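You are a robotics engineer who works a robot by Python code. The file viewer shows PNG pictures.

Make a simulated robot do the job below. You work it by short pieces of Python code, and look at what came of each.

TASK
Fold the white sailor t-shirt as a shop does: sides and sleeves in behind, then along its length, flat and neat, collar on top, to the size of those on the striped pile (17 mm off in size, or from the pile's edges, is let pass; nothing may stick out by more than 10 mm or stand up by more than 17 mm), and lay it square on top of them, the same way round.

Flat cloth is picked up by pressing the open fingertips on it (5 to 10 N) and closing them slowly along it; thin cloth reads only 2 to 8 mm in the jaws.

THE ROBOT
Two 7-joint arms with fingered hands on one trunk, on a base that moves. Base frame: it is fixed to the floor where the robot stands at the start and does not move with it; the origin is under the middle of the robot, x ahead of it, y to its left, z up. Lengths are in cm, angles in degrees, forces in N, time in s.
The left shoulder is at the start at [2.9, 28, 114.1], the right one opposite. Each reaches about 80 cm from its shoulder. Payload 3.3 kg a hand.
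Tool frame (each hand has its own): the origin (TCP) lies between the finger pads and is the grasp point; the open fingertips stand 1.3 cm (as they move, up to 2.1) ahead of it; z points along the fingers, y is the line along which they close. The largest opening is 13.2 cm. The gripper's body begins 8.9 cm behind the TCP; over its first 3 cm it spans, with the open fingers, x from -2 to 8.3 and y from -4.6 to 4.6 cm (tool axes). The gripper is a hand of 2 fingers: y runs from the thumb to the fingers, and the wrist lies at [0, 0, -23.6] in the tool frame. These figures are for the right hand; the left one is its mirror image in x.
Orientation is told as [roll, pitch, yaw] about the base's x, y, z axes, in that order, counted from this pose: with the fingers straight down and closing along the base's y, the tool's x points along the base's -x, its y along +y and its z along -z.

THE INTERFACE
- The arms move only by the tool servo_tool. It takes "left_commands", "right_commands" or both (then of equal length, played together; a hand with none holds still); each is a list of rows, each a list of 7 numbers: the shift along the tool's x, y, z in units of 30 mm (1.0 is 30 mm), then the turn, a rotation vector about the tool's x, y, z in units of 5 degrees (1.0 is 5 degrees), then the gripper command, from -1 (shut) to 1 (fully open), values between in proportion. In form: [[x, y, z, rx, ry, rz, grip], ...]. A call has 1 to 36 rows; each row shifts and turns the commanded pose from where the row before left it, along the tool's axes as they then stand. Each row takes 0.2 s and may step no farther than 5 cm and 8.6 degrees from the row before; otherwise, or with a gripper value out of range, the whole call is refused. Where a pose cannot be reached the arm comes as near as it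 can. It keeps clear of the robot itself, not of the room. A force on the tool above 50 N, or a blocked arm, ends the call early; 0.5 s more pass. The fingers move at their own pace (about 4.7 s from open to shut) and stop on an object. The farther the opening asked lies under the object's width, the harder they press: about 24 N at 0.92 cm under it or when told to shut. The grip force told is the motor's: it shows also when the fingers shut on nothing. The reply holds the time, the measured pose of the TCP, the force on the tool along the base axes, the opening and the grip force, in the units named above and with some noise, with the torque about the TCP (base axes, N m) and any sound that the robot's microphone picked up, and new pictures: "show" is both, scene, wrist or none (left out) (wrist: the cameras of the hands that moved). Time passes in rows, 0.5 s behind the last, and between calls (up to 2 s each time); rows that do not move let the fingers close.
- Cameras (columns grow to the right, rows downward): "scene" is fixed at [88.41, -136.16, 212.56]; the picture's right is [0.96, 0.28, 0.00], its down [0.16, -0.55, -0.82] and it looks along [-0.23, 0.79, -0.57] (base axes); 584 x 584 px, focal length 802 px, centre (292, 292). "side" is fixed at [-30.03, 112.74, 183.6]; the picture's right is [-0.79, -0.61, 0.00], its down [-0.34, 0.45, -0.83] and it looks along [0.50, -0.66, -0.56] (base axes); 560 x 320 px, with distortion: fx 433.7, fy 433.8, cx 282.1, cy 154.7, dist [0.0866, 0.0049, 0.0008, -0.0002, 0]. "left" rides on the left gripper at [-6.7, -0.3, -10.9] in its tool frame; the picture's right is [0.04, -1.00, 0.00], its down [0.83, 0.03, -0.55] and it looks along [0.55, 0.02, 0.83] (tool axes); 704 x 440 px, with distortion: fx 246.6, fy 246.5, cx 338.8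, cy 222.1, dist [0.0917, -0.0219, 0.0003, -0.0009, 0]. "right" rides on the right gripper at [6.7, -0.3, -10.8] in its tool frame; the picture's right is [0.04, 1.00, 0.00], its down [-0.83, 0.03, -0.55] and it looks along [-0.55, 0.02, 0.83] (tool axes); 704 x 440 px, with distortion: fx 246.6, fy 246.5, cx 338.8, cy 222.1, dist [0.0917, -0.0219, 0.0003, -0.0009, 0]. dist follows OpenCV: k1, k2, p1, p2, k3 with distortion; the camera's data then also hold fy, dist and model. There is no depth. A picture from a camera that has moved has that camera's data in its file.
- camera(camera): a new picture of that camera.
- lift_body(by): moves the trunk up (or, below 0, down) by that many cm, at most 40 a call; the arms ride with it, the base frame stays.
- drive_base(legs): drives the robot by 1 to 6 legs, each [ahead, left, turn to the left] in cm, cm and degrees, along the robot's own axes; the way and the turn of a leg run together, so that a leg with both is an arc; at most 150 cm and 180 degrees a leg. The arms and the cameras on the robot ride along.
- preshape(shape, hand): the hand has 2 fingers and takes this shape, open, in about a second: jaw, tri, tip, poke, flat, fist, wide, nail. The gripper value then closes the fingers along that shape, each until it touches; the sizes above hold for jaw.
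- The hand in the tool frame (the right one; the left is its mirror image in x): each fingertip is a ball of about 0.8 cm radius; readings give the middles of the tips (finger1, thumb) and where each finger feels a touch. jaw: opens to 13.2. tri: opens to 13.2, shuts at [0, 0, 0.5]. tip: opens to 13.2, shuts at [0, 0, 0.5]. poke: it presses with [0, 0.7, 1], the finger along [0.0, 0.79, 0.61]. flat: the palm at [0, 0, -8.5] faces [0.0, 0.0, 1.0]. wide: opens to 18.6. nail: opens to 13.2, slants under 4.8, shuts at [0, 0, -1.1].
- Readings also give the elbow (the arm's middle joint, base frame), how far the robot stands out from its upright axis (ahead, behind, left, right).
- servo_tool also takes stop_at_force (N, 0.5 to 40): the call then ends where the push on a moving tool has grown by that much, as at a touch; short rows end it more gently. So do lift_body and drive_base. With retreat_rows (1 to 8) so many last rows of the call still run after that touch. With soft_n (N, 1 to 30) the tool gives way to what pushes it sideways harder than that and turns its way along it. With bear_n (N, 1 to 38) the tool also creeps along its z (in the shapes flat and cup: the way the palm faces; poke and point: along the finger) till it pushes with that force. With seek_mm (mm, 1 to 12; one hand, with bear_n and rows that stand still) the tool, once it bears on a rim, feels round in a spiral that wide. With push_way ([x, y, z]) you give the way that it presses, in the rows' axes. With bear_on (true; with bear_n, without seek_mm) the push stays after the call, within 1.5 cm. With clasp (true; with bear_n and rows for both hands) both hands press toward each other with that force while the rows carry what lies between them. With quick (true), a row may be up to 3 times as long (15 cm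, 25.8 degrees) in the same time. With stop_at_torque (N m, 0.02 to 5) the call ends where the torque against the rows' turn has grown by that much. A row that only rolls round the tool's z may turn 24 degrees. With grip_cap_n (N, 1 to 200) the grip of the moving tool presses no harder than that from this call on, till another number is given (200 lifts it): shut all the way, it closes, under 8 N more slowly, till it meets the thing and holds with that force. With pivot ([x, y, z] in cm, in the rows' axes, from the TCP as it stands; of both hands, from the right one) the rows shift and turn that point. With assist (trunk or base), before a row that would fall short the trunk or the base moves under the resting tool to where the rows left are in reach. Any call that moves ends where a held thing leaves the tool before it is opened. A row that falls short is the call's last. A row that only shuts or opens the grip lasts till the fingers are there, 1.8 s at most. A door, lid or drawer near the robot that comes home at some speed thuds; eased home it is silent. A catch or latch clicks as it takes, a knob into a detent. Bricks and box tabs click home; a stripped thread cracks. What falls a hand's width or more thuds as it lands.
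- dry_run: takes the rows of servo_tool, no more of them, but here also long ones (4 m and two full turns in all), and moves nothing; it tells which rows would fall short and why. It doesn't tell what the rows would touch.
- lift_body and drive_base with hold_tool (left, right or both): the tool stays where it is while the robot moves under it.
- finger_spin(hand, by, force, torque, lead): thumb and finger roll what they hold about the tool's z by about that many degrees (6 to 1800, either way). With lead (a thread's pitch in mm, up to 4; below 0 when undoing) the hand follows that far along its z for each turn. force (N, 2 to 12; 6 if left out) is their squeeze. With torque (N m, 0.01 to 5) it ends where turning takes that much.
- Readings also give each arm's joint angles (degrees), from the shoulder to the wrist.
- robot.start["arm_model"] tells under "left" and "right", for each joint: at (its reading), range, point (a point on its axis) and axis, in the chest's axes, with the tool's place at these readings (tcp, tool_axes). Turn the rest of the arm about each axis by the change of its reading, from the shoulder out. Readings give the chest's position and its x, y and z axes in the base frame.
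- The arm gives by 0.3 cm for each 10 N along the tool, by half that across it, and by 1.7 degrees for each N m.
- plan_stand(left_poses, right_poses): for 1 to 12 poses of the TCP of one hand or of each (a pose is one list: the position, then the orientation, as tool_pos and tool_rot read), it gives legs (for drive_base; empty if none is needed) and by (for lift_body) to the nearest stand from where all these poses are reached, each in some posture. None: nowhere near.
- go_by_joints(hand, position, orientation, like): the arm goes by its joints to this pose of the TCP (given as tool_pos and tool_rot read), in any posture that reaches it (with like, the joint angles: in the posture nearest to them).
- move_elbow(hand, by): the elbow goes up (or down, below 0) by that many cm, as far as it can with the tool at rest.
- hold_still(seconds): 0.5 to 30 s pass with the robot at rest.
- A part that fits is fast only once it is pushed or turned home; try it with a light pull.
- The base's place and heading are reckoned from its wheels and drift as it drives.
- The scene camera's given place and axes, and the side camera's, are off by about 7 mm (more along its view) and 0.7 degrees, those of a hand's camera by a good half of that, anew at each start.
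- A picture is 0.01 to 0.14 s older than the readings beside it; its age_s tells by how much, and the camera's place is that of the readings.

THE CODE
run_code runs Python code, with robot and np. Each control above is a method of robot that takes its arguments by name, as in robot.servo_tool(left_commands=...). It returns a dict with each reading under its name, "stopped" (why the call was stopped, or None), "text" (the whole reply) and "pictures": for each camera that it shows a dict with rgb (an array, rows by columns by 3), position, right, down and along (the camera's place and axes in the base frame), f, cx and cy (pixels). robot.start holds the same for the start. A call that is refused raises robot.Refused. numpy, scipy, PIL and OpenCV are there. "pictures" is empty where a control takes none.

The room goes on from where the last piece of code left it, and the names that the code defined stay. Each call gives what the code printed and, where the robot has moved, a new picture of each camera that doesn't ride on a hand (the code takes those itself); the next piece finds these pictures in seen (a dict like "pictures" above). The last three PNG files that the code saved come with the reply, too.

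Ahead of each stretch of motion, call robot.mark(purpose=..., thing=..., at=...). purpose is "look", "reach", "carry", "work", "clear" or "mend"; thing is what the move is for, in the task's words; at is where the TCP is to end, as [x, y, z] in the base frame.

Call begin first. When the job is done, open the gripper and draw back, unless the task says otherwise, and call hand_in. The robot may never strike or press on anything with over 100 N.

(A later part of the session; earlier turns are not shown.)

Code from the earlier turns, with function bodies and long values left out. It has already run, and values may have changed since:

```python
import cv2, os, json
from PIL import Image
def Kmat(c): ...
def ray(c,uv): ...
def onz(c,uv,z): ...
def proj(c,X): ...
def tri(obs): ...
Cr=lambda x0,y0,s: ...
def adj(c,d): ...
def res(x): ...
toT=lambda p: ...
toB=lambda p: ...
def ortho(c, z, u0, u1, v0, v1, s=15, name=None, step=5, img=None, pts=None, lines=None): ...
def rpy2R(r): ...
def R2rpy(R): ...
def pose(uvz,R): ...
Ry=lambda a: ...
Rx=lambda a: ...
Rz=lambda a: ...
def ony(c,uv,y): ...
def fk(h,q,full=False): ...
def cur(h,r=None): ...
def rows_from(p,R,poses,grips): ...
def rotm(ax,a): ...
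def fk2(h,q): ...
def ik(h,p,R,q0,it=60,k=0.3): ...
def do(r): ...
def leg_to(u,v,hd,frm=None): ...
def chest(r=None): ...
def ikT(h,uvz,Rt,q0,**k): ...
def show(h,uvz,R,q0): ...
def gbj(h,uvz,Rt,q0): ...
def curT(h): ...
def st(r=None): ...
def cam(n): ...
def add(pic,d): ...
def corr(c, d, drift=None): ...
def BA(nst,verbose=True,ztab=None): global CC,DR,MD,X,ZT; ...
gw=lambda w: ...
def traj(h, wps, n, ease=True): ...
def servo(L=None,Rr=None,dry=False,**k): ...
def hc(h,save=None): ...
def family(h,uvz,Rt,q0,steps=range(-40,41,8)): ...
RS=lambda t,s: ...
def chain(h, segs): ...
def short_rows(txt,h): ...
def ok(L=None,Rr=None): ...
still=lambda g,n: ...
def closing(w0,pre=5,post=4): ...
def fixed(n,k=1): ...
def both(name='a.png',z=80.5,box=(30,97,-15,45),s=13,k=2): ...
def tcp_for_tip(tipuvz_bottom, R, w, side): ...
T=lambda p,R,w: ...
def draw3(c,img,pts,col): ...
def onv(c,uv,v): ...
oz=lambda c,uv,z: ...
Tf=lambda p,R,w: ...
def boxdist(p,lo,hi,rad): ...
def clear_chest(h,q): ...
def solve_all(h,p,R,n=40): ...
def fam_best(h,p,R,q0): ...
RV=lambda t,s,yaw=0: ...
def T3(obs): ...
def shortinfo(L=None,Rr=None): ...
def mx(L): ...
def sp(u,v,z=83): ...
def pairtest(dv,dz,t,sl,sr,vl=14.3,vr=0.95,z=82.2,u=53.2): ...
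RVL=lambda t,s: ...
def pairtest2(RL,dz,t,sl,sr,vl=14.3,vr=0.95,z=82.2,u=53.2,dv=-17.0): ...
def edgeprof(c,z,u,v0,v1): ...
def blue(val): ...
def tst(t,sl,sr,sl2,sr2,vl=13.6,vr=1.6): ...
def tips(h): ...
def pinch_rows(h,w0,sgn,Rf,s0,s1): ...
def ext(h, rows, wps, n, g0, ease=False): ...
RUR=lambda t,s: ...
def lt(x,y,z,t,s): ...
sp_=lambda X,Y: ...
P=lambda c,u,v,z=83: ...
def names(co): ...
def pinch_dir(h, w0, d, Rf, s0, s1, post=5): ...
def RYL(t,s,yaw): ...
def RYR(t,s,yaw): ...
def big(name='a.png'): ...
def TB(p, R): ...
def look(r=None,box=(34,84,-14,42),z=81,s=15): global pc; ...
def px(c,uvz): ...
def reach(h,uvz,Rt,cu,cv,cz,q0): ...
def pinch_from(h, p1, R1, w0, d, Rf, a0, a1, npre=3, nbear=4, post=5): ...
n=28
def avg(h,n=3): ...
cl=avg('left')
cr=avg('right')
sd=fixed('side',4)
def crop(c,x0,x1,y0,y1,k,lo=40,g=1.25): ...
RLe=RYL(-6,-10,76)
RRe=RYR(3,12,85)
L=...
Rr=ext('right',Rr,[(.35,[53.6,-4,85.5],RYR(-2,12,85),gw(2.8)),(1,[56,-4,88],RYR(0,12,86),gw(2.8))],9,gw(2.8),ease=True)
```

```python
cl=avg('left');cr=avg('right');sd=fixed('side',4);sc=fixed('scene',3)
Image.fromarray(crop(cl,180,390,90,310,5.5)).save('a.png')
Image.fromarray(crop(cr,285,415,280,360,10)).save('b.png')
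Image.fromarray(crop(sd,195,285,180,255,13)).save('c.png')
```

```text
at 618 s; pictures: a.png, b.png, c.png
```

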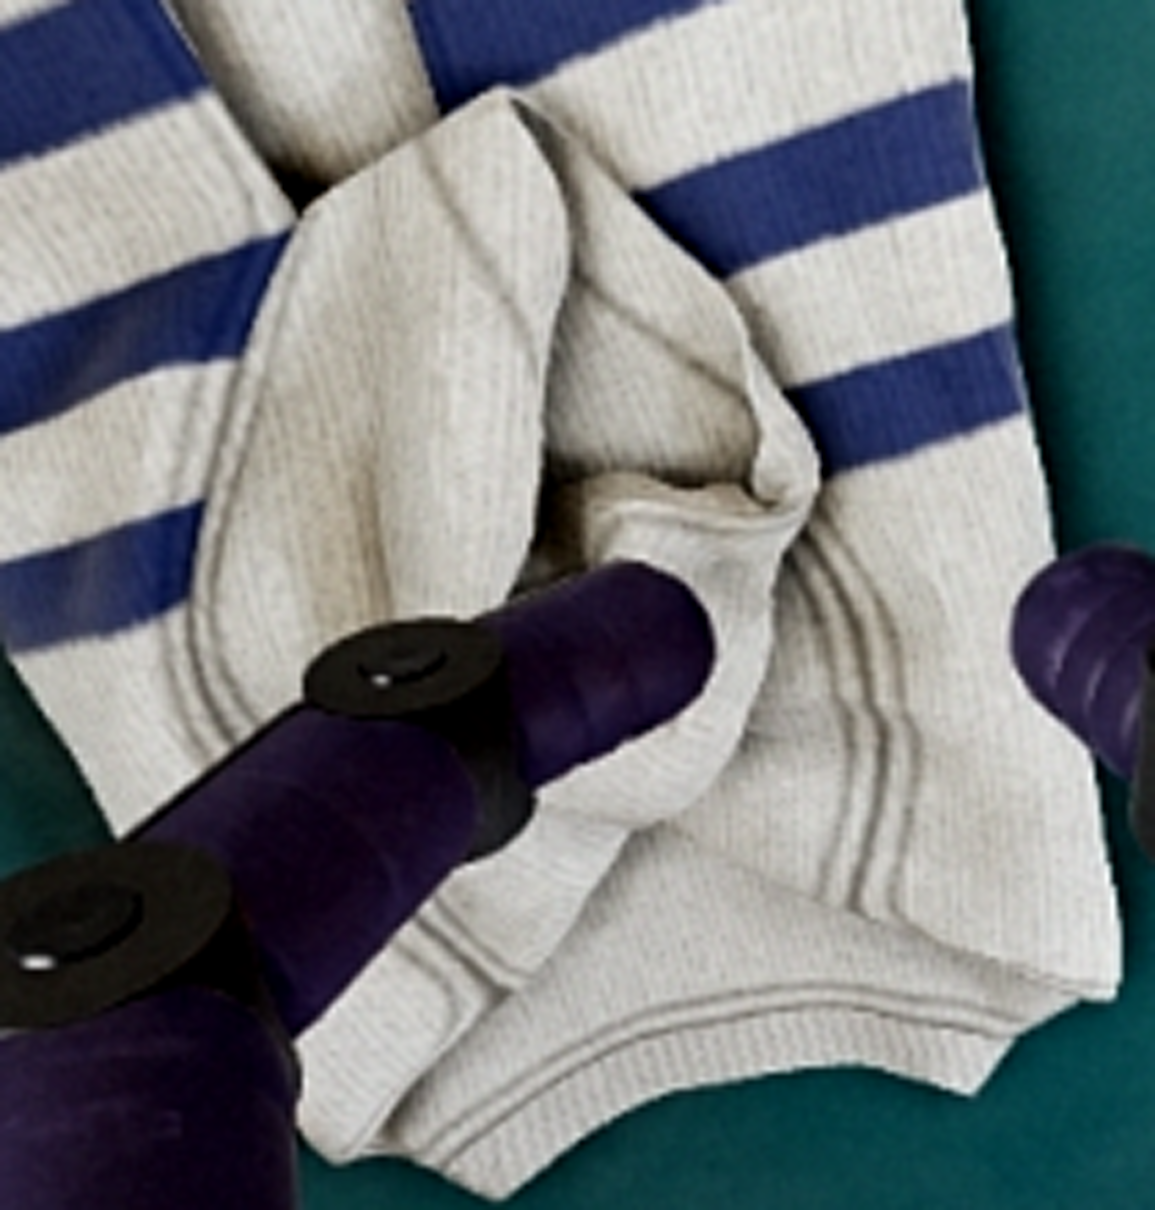

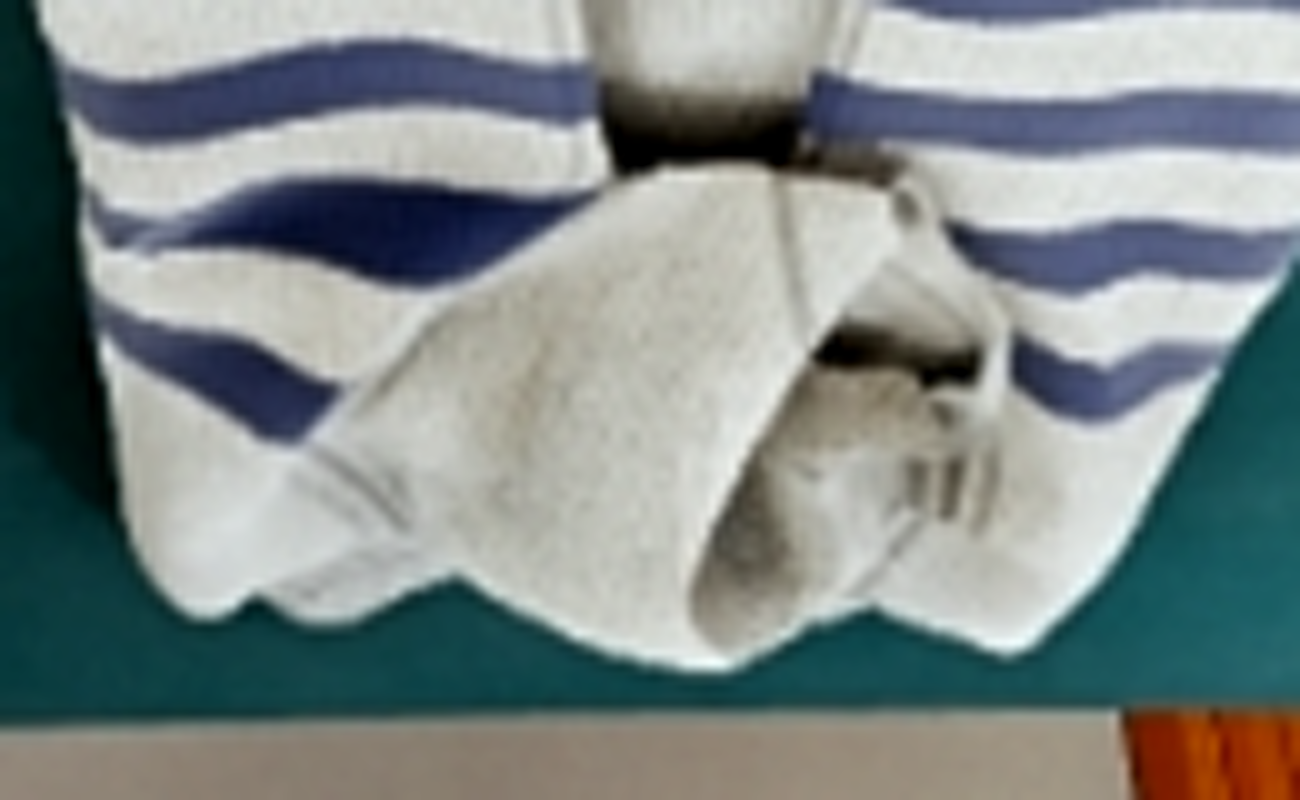

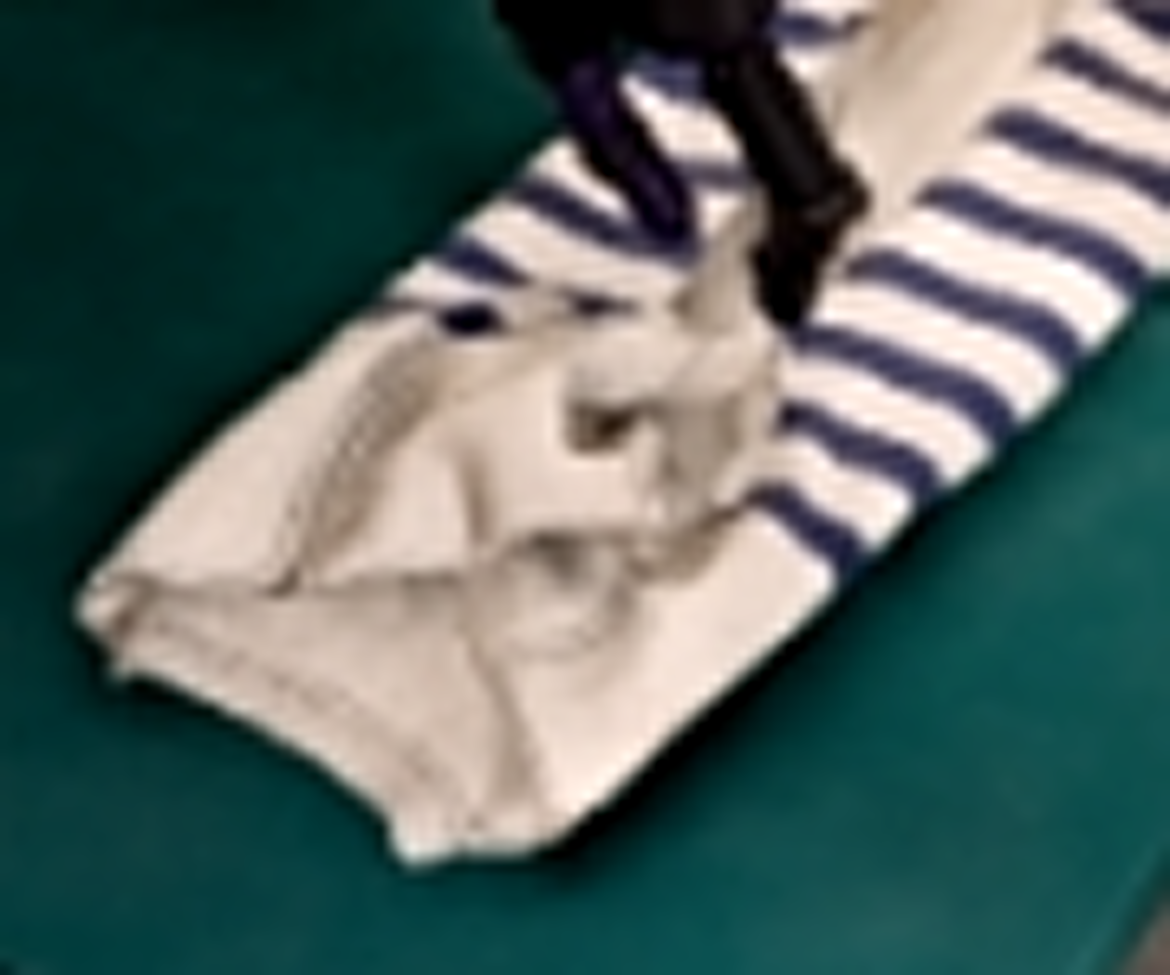

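```python
fl=lambda x,y:(180+x/5.5-.41,90+y/5.5-.41);fr=lambda x,y:(285+x/10-.45,280+y/10-.45);fs=lambda x,y:(195+x/13-.46,180+y/13-.46)
print('low corner',T3([(cl,fl(510,88)),(cr,fr(900,185))]))
print('stitch meet',T3([(cl,fl(545,365)),(cr,fr(810,345))]))
print('curl',T3([(cl,fl(770,505)),(cr,fr(945,405))]))
print('underarm',T3([(cl,fl(300,215)),(cr,fr(610,180))]))
print('stripe end far',T3([(cl,fl(190,605)),(cr,fr(305,440))]),T3([(cl,fl(190,605)),(sd,fs(445,320))]))
print('crest',T3([(sd,fs(572,405)),(cr,fr(700,640))]))
print('lower layer edge',T3([(cl,fl(725,280)),(cr,fr(1005,300))]))
print('near stripe end',T3([(cl,fl(830,480)),(sd,fs(755,495))]))
print('seam end shoulder far',T3([(cl,fl(500,995)),(sd,fs(285,590))]))
print('far shoulder corner',T3([(cl,fl(335,1160)),(sd,fs(80,610))]),T3([(cl,fl(335,1160)),(cr,fr(205,615))]))
print('far collar tip',T3([(cl,fl(500,1197)),(sd,fs(120,685))]))
print('near collar tip',T3([(cl,fl(975,1092)),(sd,fs(410,862))]))
print('near shoulder corner',T3([(cl,fl(1115,995)),(sd,fs(545,852))]))
print('top seam kink',T3([(cl,fl(640,828)),(sd,fs(480,565))]))
ims=[np.hstack([ortho(c,z,46,68,12,36,20,step=2) for c in(cl,sd,cr)]) for z in(82.5,84.5)]
Image.fromarray(np.vstack(ims)).save('a.png')
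```

```text
low corner (array([52.38, 17.09, 81.86]), [0.13, 0.13])
stitch meet (array([53.44, 20.5 , 82.43]), [0.15, 0.15])
curl (array([51.27, 23.66, 81.92]), [0.12, 0.12])
underarm (array([56.03, 17.54, 81.5 ]), [0.05, 0.05])
stripe end far (array([60.11, 21.88, 82.88]), [0.22, 0.22]) (array([59.72, 21.79, 83.74]), [0.29, 0.29])
crest (array([54.75, 24.11, 84.82]), [0.13, 0.13])
lower layer edge (array([50.66, 20.37, 81.85]), [0.08, 0.08])
near stripe end (array([50.05, 23.34, 82.88]), [0.29, 0.29])
seam end shoulder far (array([59.52, 30.4 , 81.61]), [0.11, 0.11])
far shoulder corner (array([64.25, 32.8 , 81.06]), [0.1, 0.1]) (array([63.29, 32.17, 81.86]), [0.24, 0.24])
far collar tip (array([61.68, 34.73, 81.24]), [0.08, 0.08])
near collar tip (array([52.2 , 36.36, 80.81]), [0.01, 0.01])
near shoulder corner (array([49.04, 34.99, 81.25]), [0.1, 0.1])
top seam kink (array([55.39, 27.93, 82.19]), [0.12, 0.12])
at 618 s; pictures: a.png
```

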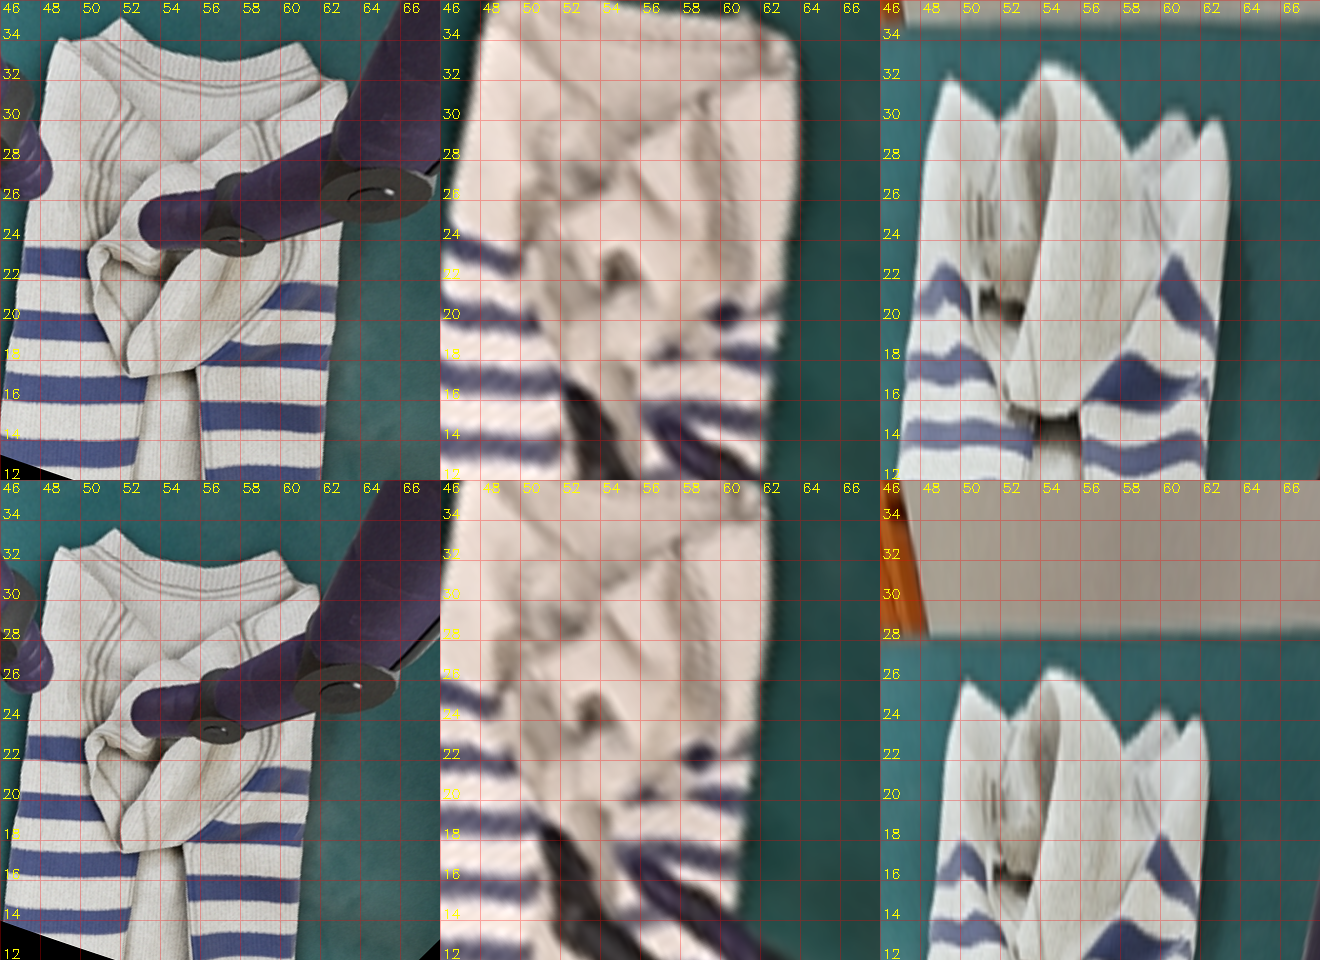

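```python
w=2.8
for (t_,s_,y_) in[(-11,9,50),(-11,5,50),(-11,2,50),(-12,-2,55)]:
    Rh=RYL(t_,s_,y_);Tf=lambda p:tcp_for_tip(p,Rh,w,+1)
    L=traj('left',[(.7,Tf([53.4,21.3,85.2]),Rh,gw(w)),(1,Tf([53.3,21.5,82.55]),Rh,gw(w))],11)
    L=ext('left',L,[(.35,Tf([51.7,23.9,82.55]),Rh,gw(w)),(.7,Tf([49.4,26.4,82.6]),Rh,gw(w)),(1,Tf([47.4,28.2,83.2]),Rh,gw(w))],14,gw(w))
    L=ext('left',L,[(.4,Tf([47,28.5,86]),Rh,gw(w)),(1,[51,28,90.5],RYL(-6,-8,60),gw(w))],9,gw(w),ease=True)
    print(t_,s_,y_,mx(L))
    if mx(L)[1]<8.5 and ok(L):
        robot.mark(purpose='mend',thing='rolled tip of the far sleeve of the white sailor t-shirt',at=list(map(float,toB(Tf([47.4,28.2,83.2])))))
        r=servo(L,None,show='wrist')
        cl=avg('left');cr=avg('right');sd=fixed('side',4)
        Image.fromarray(crop(cl,130,450,40,320,4)).save('a.png')
        Image.fromarray(crop(cr,285,415,280,360,10)).save('b.png')
        Image.fromarray(crop(sd,195,285,180,255,13)).save('c.png')
        break
```

```text
-11 9 50 (1.73, 5.8)
t 625.4 stopped None
left [51.03 28.08 90.47] z-axis [-0.1  -0.14 -0.98] y [ 0.86 -0.51 -0.02] F [ 0.06 -2.26  2.2 ] w 2.82 gf 0.0 q [111.8, 46.6, -117.2, 130.1, -64.7, 9.9, 141.1] tips [[0.02, 2.21, 0.46], [-0.03, -2.24, 0.48]]
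right [55.98 -4.03 87.99] z-axis [ 0.01  0.21 -0.98] y [-1.    0.07  0.01] F [ 0.1  -0.02 -0.1 ] w 2.61 gf 0.0 q [93.2, 15.7, -98.6, 109.4, -69.4, -2.2, 7.1] tips [[-0.02, 2.1, 0.53], [0.03, -2.2, 0.49]]
at 625 s; pictures: scene, side, a.png, b.png, c.png
```

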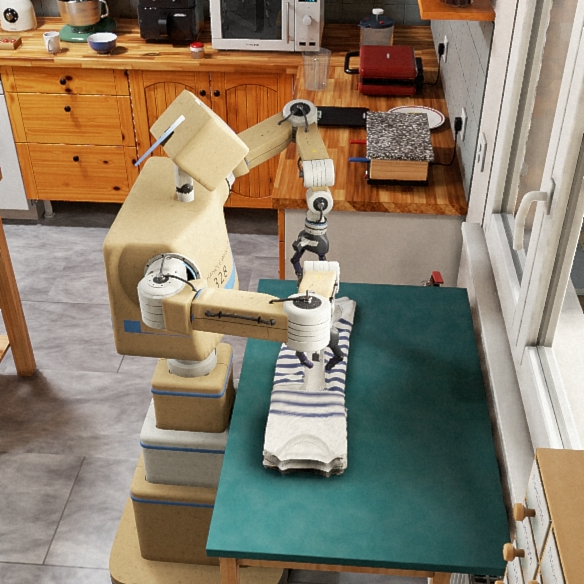

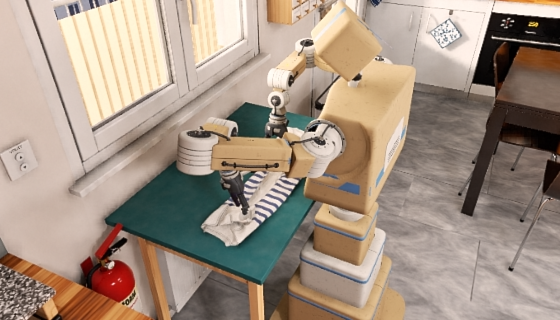

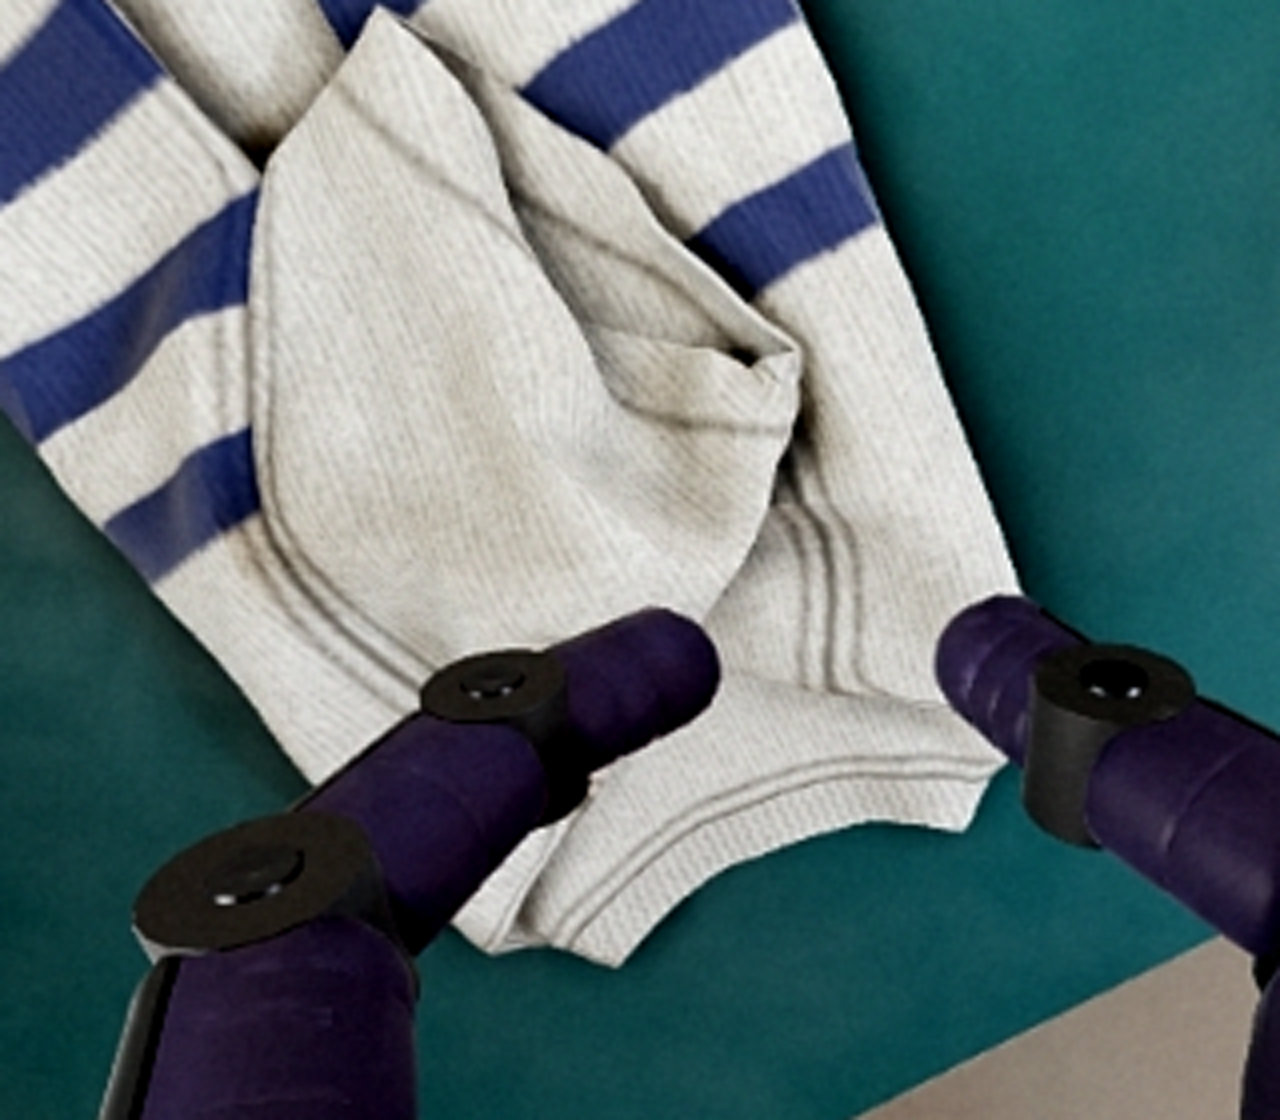

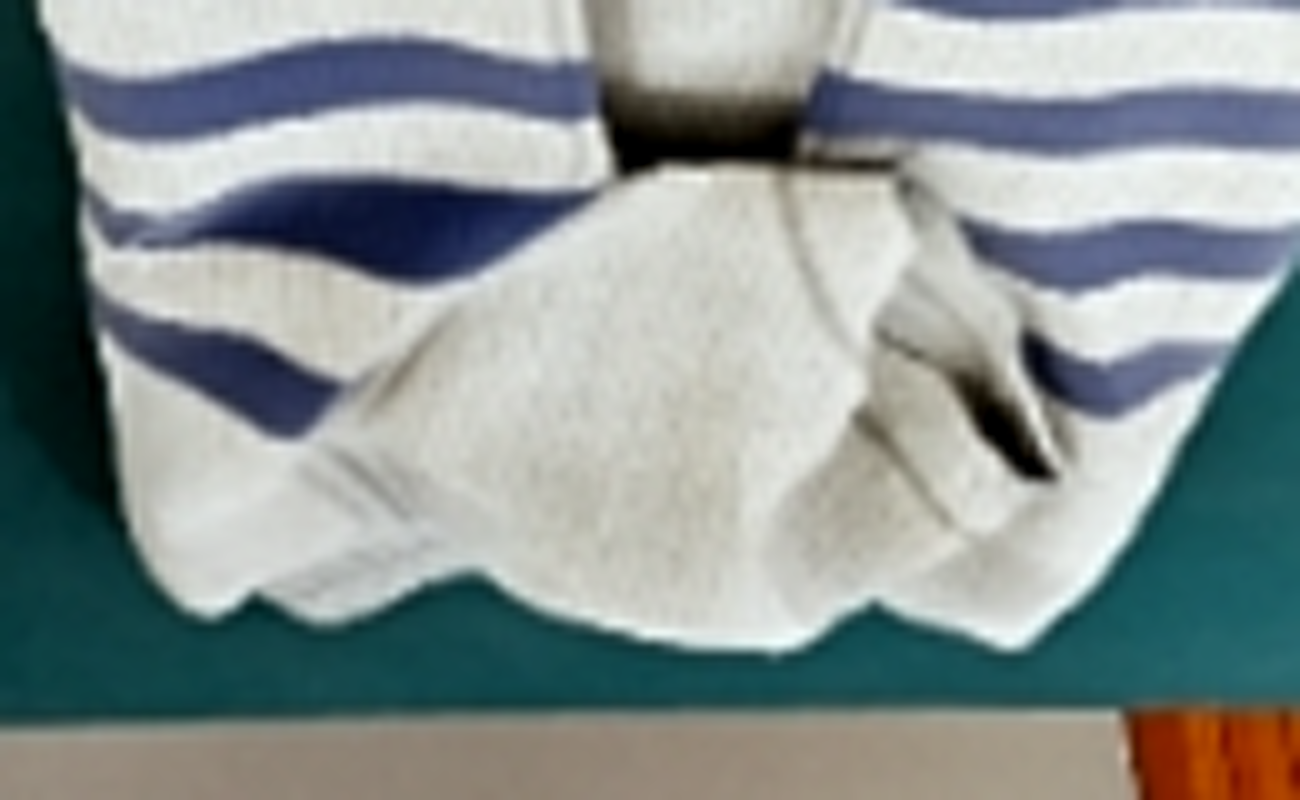

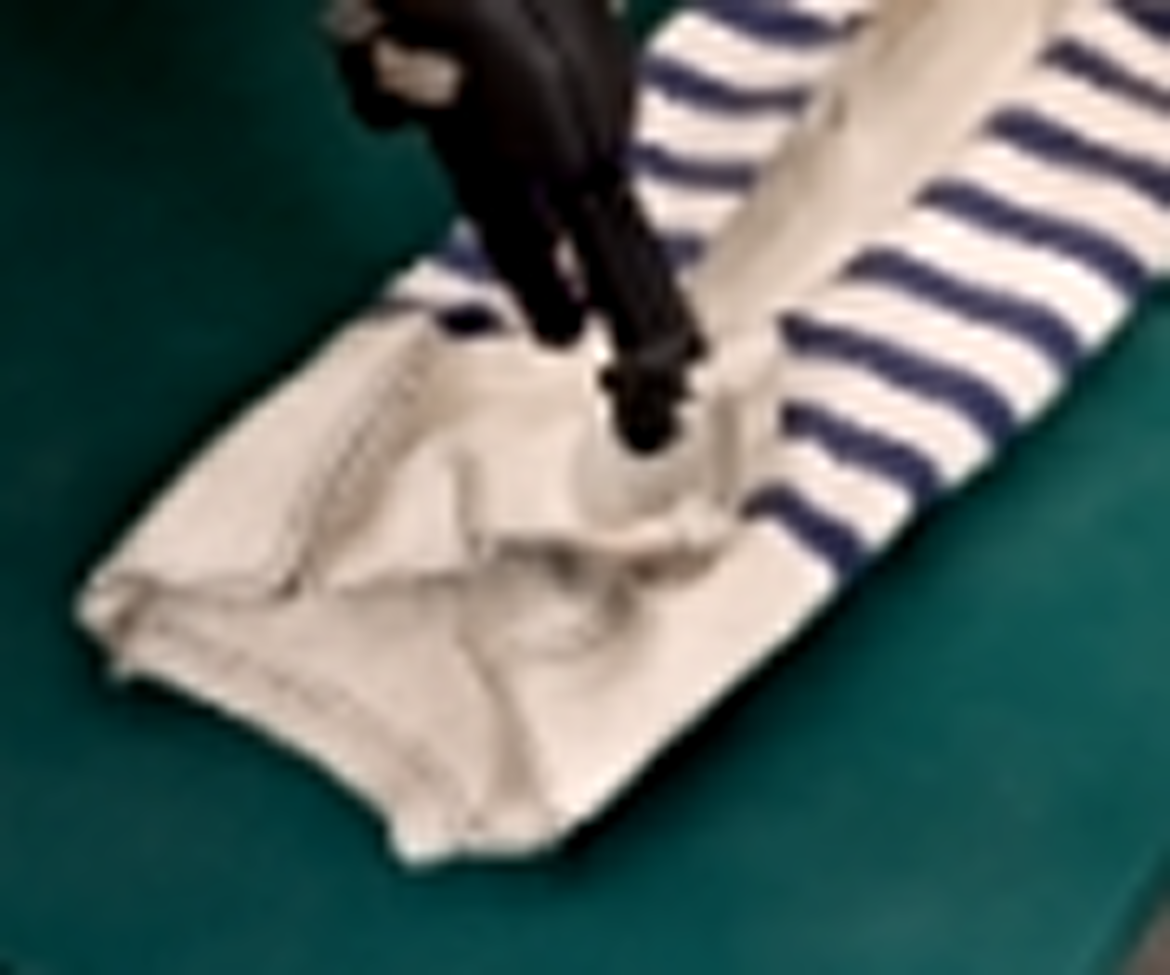

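```python
fl=lambda x,y:(130+x/4-.375,40+y/4-.375)
print('corner',T3([(cl,fl(797,350)),(cr,fr(1052,478))]))
print('band stitch L',T3([(cl,fl(615,402)),(cr,fr(858,412))]))
print('band edge L',T3([(cl,fl(582,322)),(cr,fr(880,335))]))
print('stitch at seam',T3([(cl,fl(790,428)),(cr,fr(972,540))]))
print('stripe end far',T3([(cl,fl(258,515)),(cr,fr(305,437))]))
print('stripe end far2',T3([(cl,fl(250,425)),(cr,fr(338,388))]))
print('near stripe',T3([(cl,fl(875,222)),(cr,fr(1215,365))]))
# rays over the silhouette of the hump seen from the right hand
for x,y in[(480,572),(560,618),(650,642),(780,655),(870,603),(205,615),(1020,648)]:
    p=fr(x,y);print((x,y),[np.round(oz(cr,p,z),1).tolist() for z in(83,84,85)])
ims=[np.hstack([ortho(c,z,46,68,12,36,20,step=2) for c in(cl,sd,cr)]) for z in(82.5,84)]
Image.fromarray(np.vstack(ims)).save('a.png')
```

```text
corner (array([49.59, 24.8 , 82.52]), [0.0, 0.0])
band stitch L (array([52.77, 23.66, 82.11]), [0.33, 0.33])
band edge L (array([52.51, 22.19, 81.63]), [0.34, 0.34])
stitch at seam (array([50.58, 25.87, 82.97]), [0.15, 0.15])
stripe end far (array([60.14, 21.87, 82.88]), [0.21, 0.21])
stripe end far2 (array([59.38, 20.59, 82.67]), [0.42, 0.42])
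near stripe (array([47.17, 23.78, 81.3 ]), [0.04, 0.04])
(480, 572) [[58.1, 26.9, 83.0], [58.0, 24.1, 84.0], [57.8, 21.3, 85.0]]
(560, 618) [[57.0, 28.9, 83.0], [56.9, 25.9, 84.0], [56.8, 23.0, 85.0]]
(650, 642) [[55.5, 30.0, 83.0], [55.6, 27.0, 84.0], [55.6, 23.9, 85.0]]
(780, 655) [[53.4, 30.6, 83.0], [53.6, 27.6, 84.0], [53.8, 24.5, 85.0]]
(870, 603) [[52.1, 28.4, 83.0], [52.4, 25.4, 84.0], [52.6, 22.5, 85.0]]
(205, 615) [[62.5, 28.5, 83.0], [62.1, 25.6, 84.0], [61.6, 22.6, 85.0]]
(1020, 648) [[49.6, 30.4, 83.0], [50.0, 27.3, 84.0], [50.5, 24.2, 85.0]]
at 625 s; pictures: a.png
```

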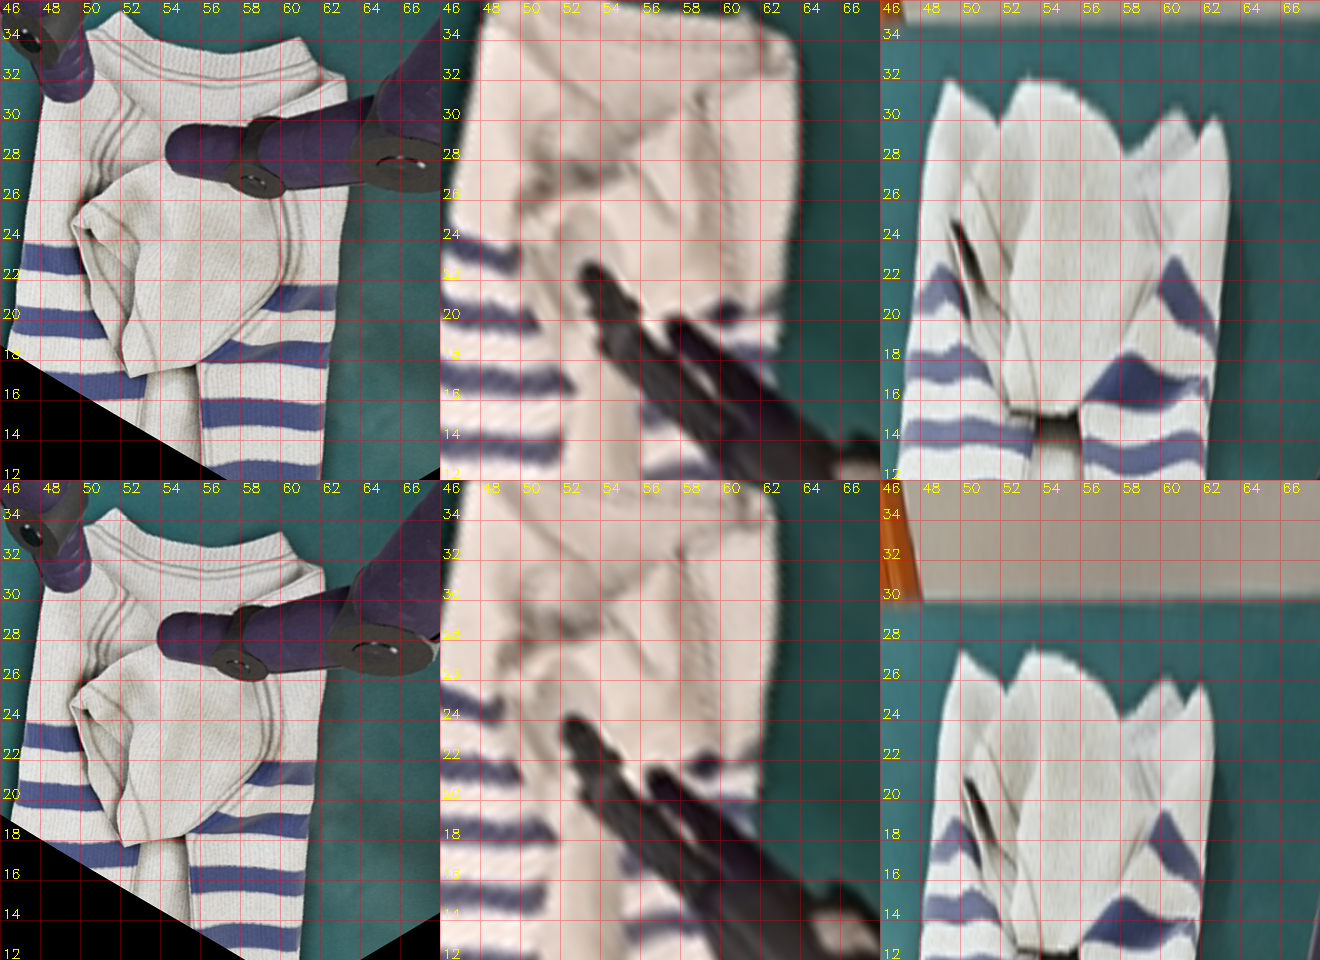

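```python
w=4.0
Rh=RYL(0,-6,72)
pm=tcp_for_tip([54.2,25.3,82.3],Rh,w,-1)
L=traj('left',[(.55,pm+[0,.2,3.6],Rh,gw(w)),(1,pm,Rh,gw(w))],12)
print(mx(L),pm)
if ok(L):
    robot.mark(purpose='work',thing='far sleeve of the white sailor t-shirt, patted flat',at=list(map(float,toB(pm-[0,0,1.2]))))
    r=servo(L,None)
    r=servo(still(gw(w),10),None,bear_n=14,show='wrist');print(tips('left'))
    Image.fromarray(r['pictures']['left']['rgb']).resize((1408,880),Image.LANCZOS).save('d.png')
    L=traj('left',[(.5,pm+[0,.2,2.5],Rh,gw(w)),(1,[55,24,90],RYL(-2,-12,72),gw(w))],10)
    if ok(L):
        r=servo(L,None)
        cl=avg('left');cr=avg('right')
        Image.fromarray(crop(cl,180,500,70,350,4)).save('a.png')
        Image.fromarray(crop(cr,285,415,280,360,10)).save('b.png')
```

```text
(1.62, 3.1) [56.91 24.48 83.69]
t 628.0 stopped None
left [56.87 24.43 83.71] z-axis [-0.   -0.11 -0.99] y [ 0.95 -0.31  0.03] F [-0.14 -2.22  2.1 ] w 3.9 gf 0.1 q [99.9, 33.5, -119.2, 114.8, -58.8, -2.3, 150.4] tips [[0.01, 2.81, 0.5], [-0.02, -2.74, 0.51]]
right [55.98 -4.05 87.98] z-axis [ 0.01  0.21 -0.98] y [-1.    0.07  0.01] F [ 0.24  0.16 -0.1 ] w 2.61 gf 0.1 q [93.1, 15.6, -98.6, 109.5, -69.4, -2.3, 7.2] tips [[-0.02, 2.1, 0.53], [0.03, -2.2, 0.49]]
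t 630.5 stopped None
left [56.89 24.21 82.05] z-axis [-0.01 -0.1  -0.99] y [ 0.95 -0.31  0.03] F [-0.78 -0.86 10.  ] w 4.08 gf 0.1 q [97.1, 32.5, -119.7, 112.5, -57.7, -3.8, 149.0] tips [[0.01, 2.81, 0.5], [-0.01, -2.93, 0.35]]
right [55.97 -4.06 87.98] z-axis [ 0.01  0.21 -0.98] y [-1.    0.07  0.01] F [ 0.1  -0.02 -0.2 ] w 2.61 gf 0.0 q [93.1, 15.6, -98.6, 109.3, -69.4, -2.3, 7.0] tips [[-0.02, 2.1, 0.53], [0.03, -2.2, 0.49]]
left_mean force [0.16, -2.2, 4.37]
right_mean force [0.09, 0.14, -0.13]
[array([59.56, 23.3 , 81.63]), array([54.1 , 25.07, 81.62])]
t 632.9 stopped None
left [54.94 24.   89.68] z-axis [-0.03 -0.21 -0.98] y [ 0.95 -0.3   0.04] F [ 0.28 -2.71  1.8 ] w 4.14 gf 0.0 q [106.2, 42.1, -113.1, 123.9, -61.5, 5.4, 152.8] tips [[0.01, 2.81, 0.5], [-0.01, -2.93, 0.35]]
right [55.97 -4.04 87.99] z-axis [ 0.01  0.21 -0.98] y [-1.    0.07  0.01] F [ 0.22  0.06 -0.2 ] w 2.61 gf 0.2 q [93.1, 15.6, -98.6, 109.4, -69.4, -2.3, 7.1] tips [[-0.02, 2.1, 0.53], [0.03, -2.2, 0.49]]
at 633 s; pictures: scene, side, d.png, a.png, b.png
```

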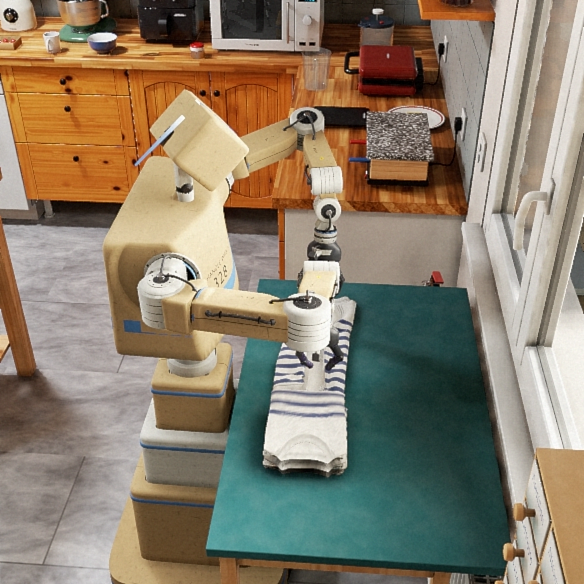

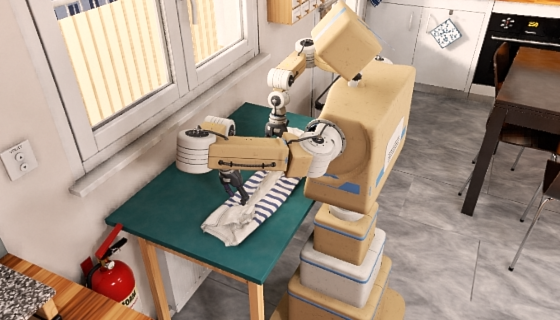

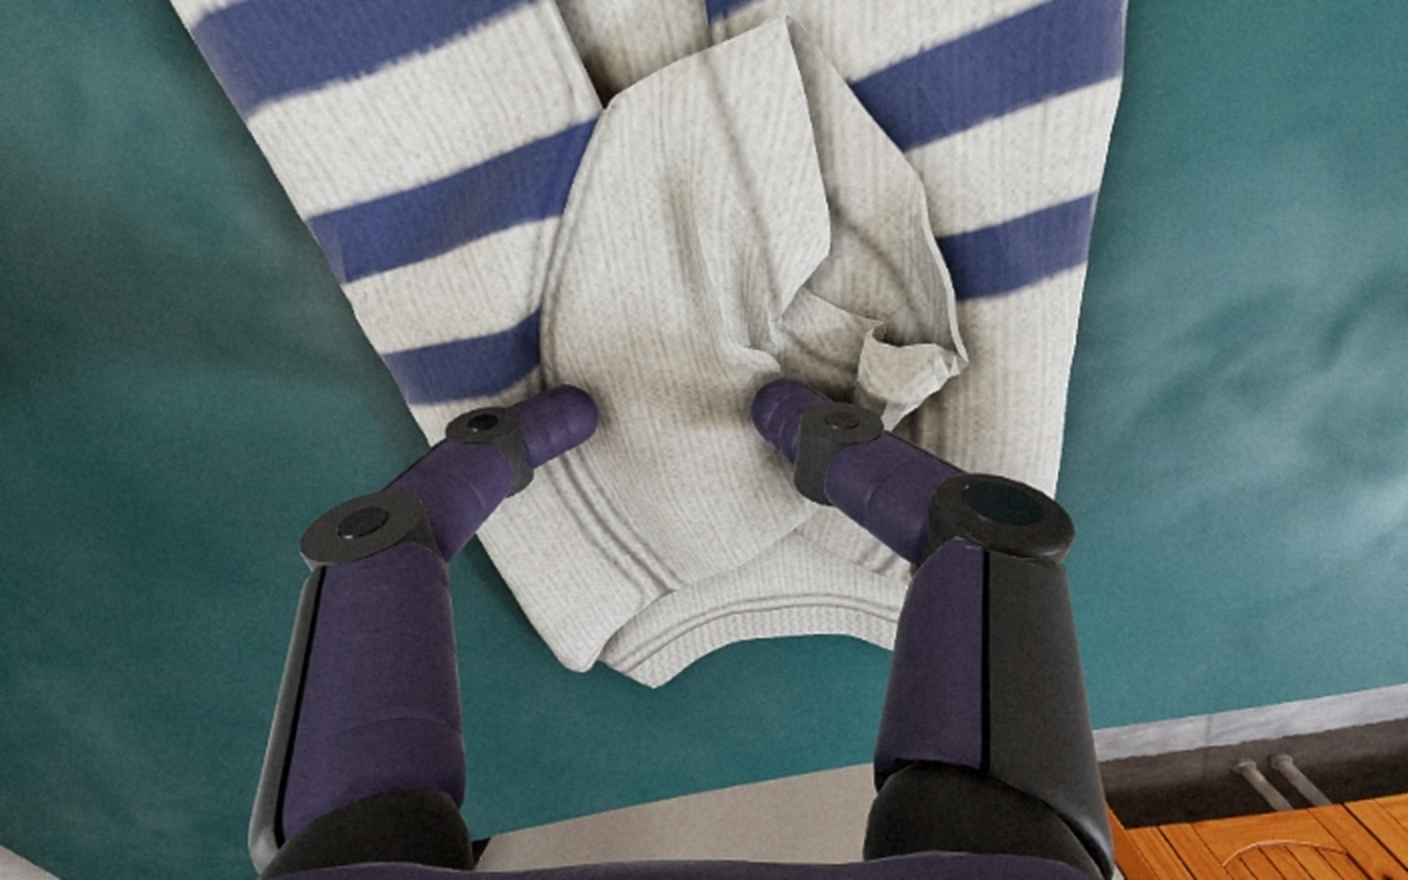

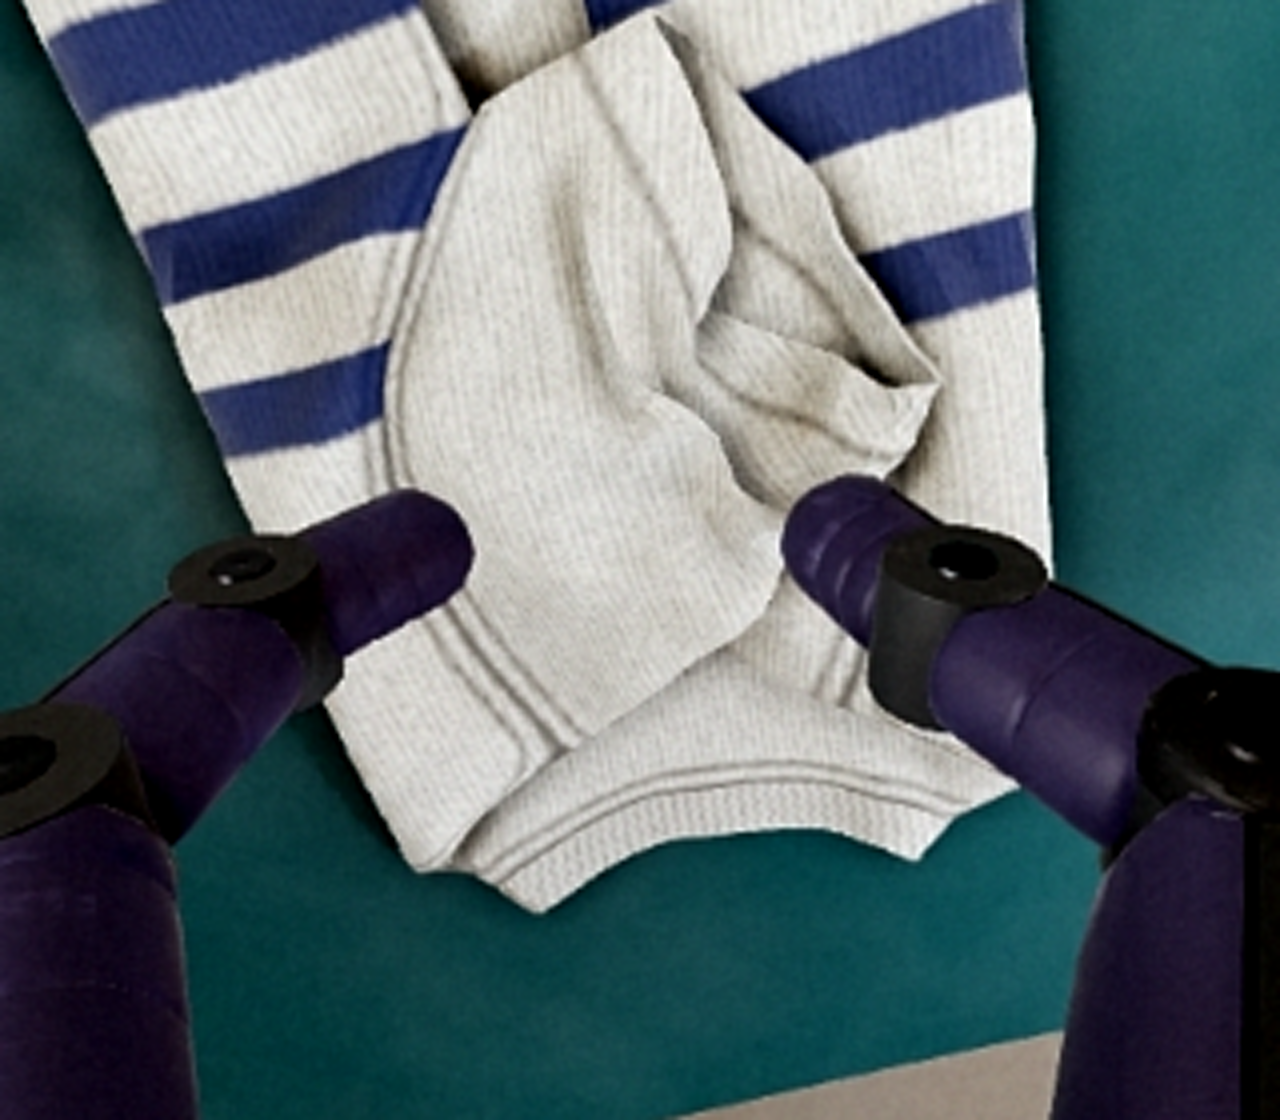

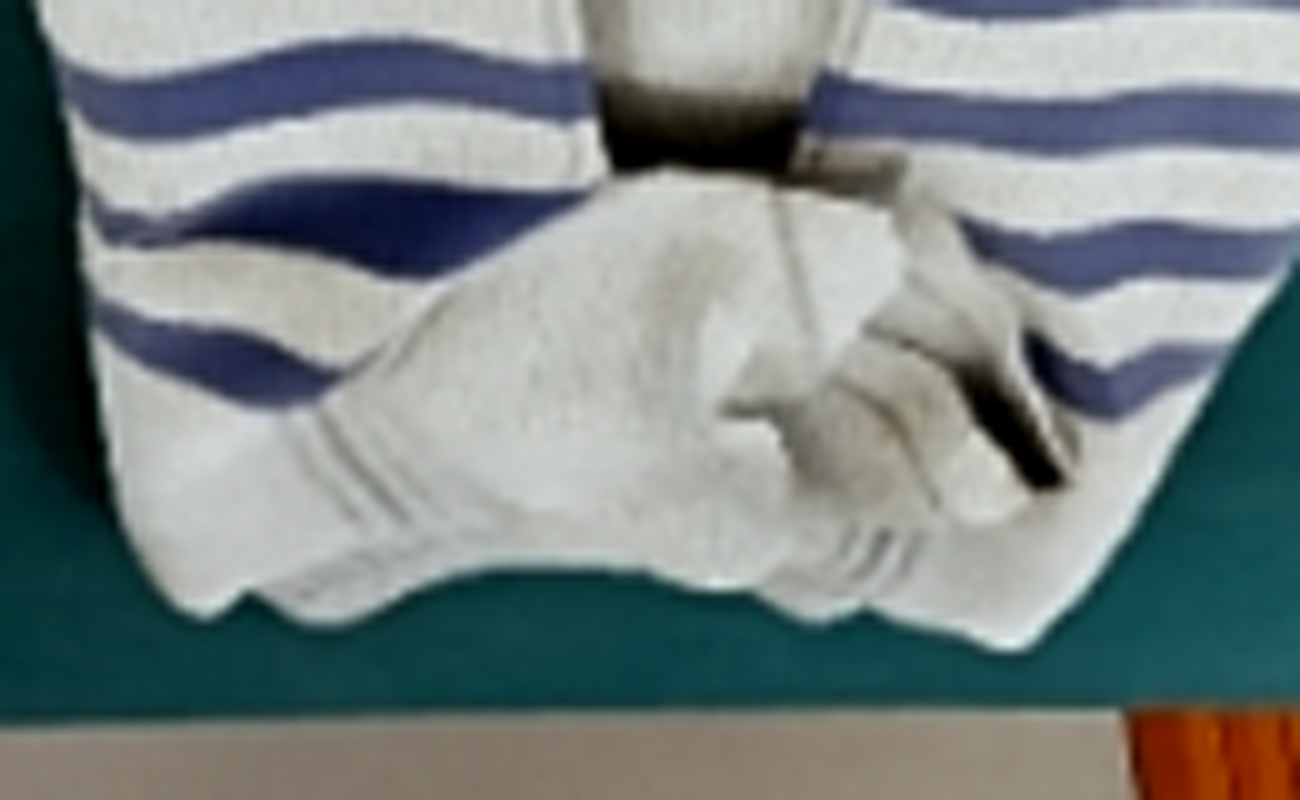

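```python
fl=lambda x,y:(180+x/4-.375,70+y/4-.375)
for n_,a,b in[('corner',(938,382),(1060,485)),('pleat tip',(645,392),(722,410)),('pleat 2',(715,432),(778,428)),('cuff kink',(700,325),(835,370)),('cuff edge',(728,260),(905,260)),('stripe end far',(382,415),(315,405)),('stripe end far2',(392,340),(345,372)),('stripe2',(420,228),(440,275)),('stitch at seam',(890,460),(945,512)),('low corner',(660,15),(893,205))]:
    print(n_,T3([(cl,fl(*a)),(cr,fr(*b))]))
sd=fixed('side',4);sc=fixed('scene',3)
Image.fromarray(np.hstack([ortho(sd,81.0,40,70,-12,38,17,step=2),ortho(sc,81.0,40,70,-12,38,17,step=2),ortho(cl,81.0,40,70,-12,38,17,step=2)])).save('a.png')
Image.fromarray(ortho(cr,80.9,40,68,-12,16,36,step=2)).save('b.png')
```

```text
corner (array([49.46, 24.72, 82.65]), [0.04, 0.04])
pleat tip (array([54.57, 23.12, 82.21]), [0.11, 0.11])
pleat 2 (array([53.61, 24.37, 81.95]), [0.03, 0.03])
cuff kink (array([53.07, 22.3 , 82.  ]), [0.22, 0.22])
cuff edge (array([52.09, 21.42, 80.81]), [0.31, 0.31])
stripe end far (array([59.96, 21.86, 82.47]), [0.26, 0.26])
stripe end far2 (array([59.29, 20.64, 82.51]), [0.4, 0.4])
stripe2 (array([57.99, 19.  , 82.  ]), [0.31, 0.31])
stitch at seam (array([50.83, 25.89, 82.59]), [0.24, 0.24])
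low corner (array([52.37, 17.34, 82.01]), [0.02, 0.02])
at 633 s; pictures: a.png, b.png
```

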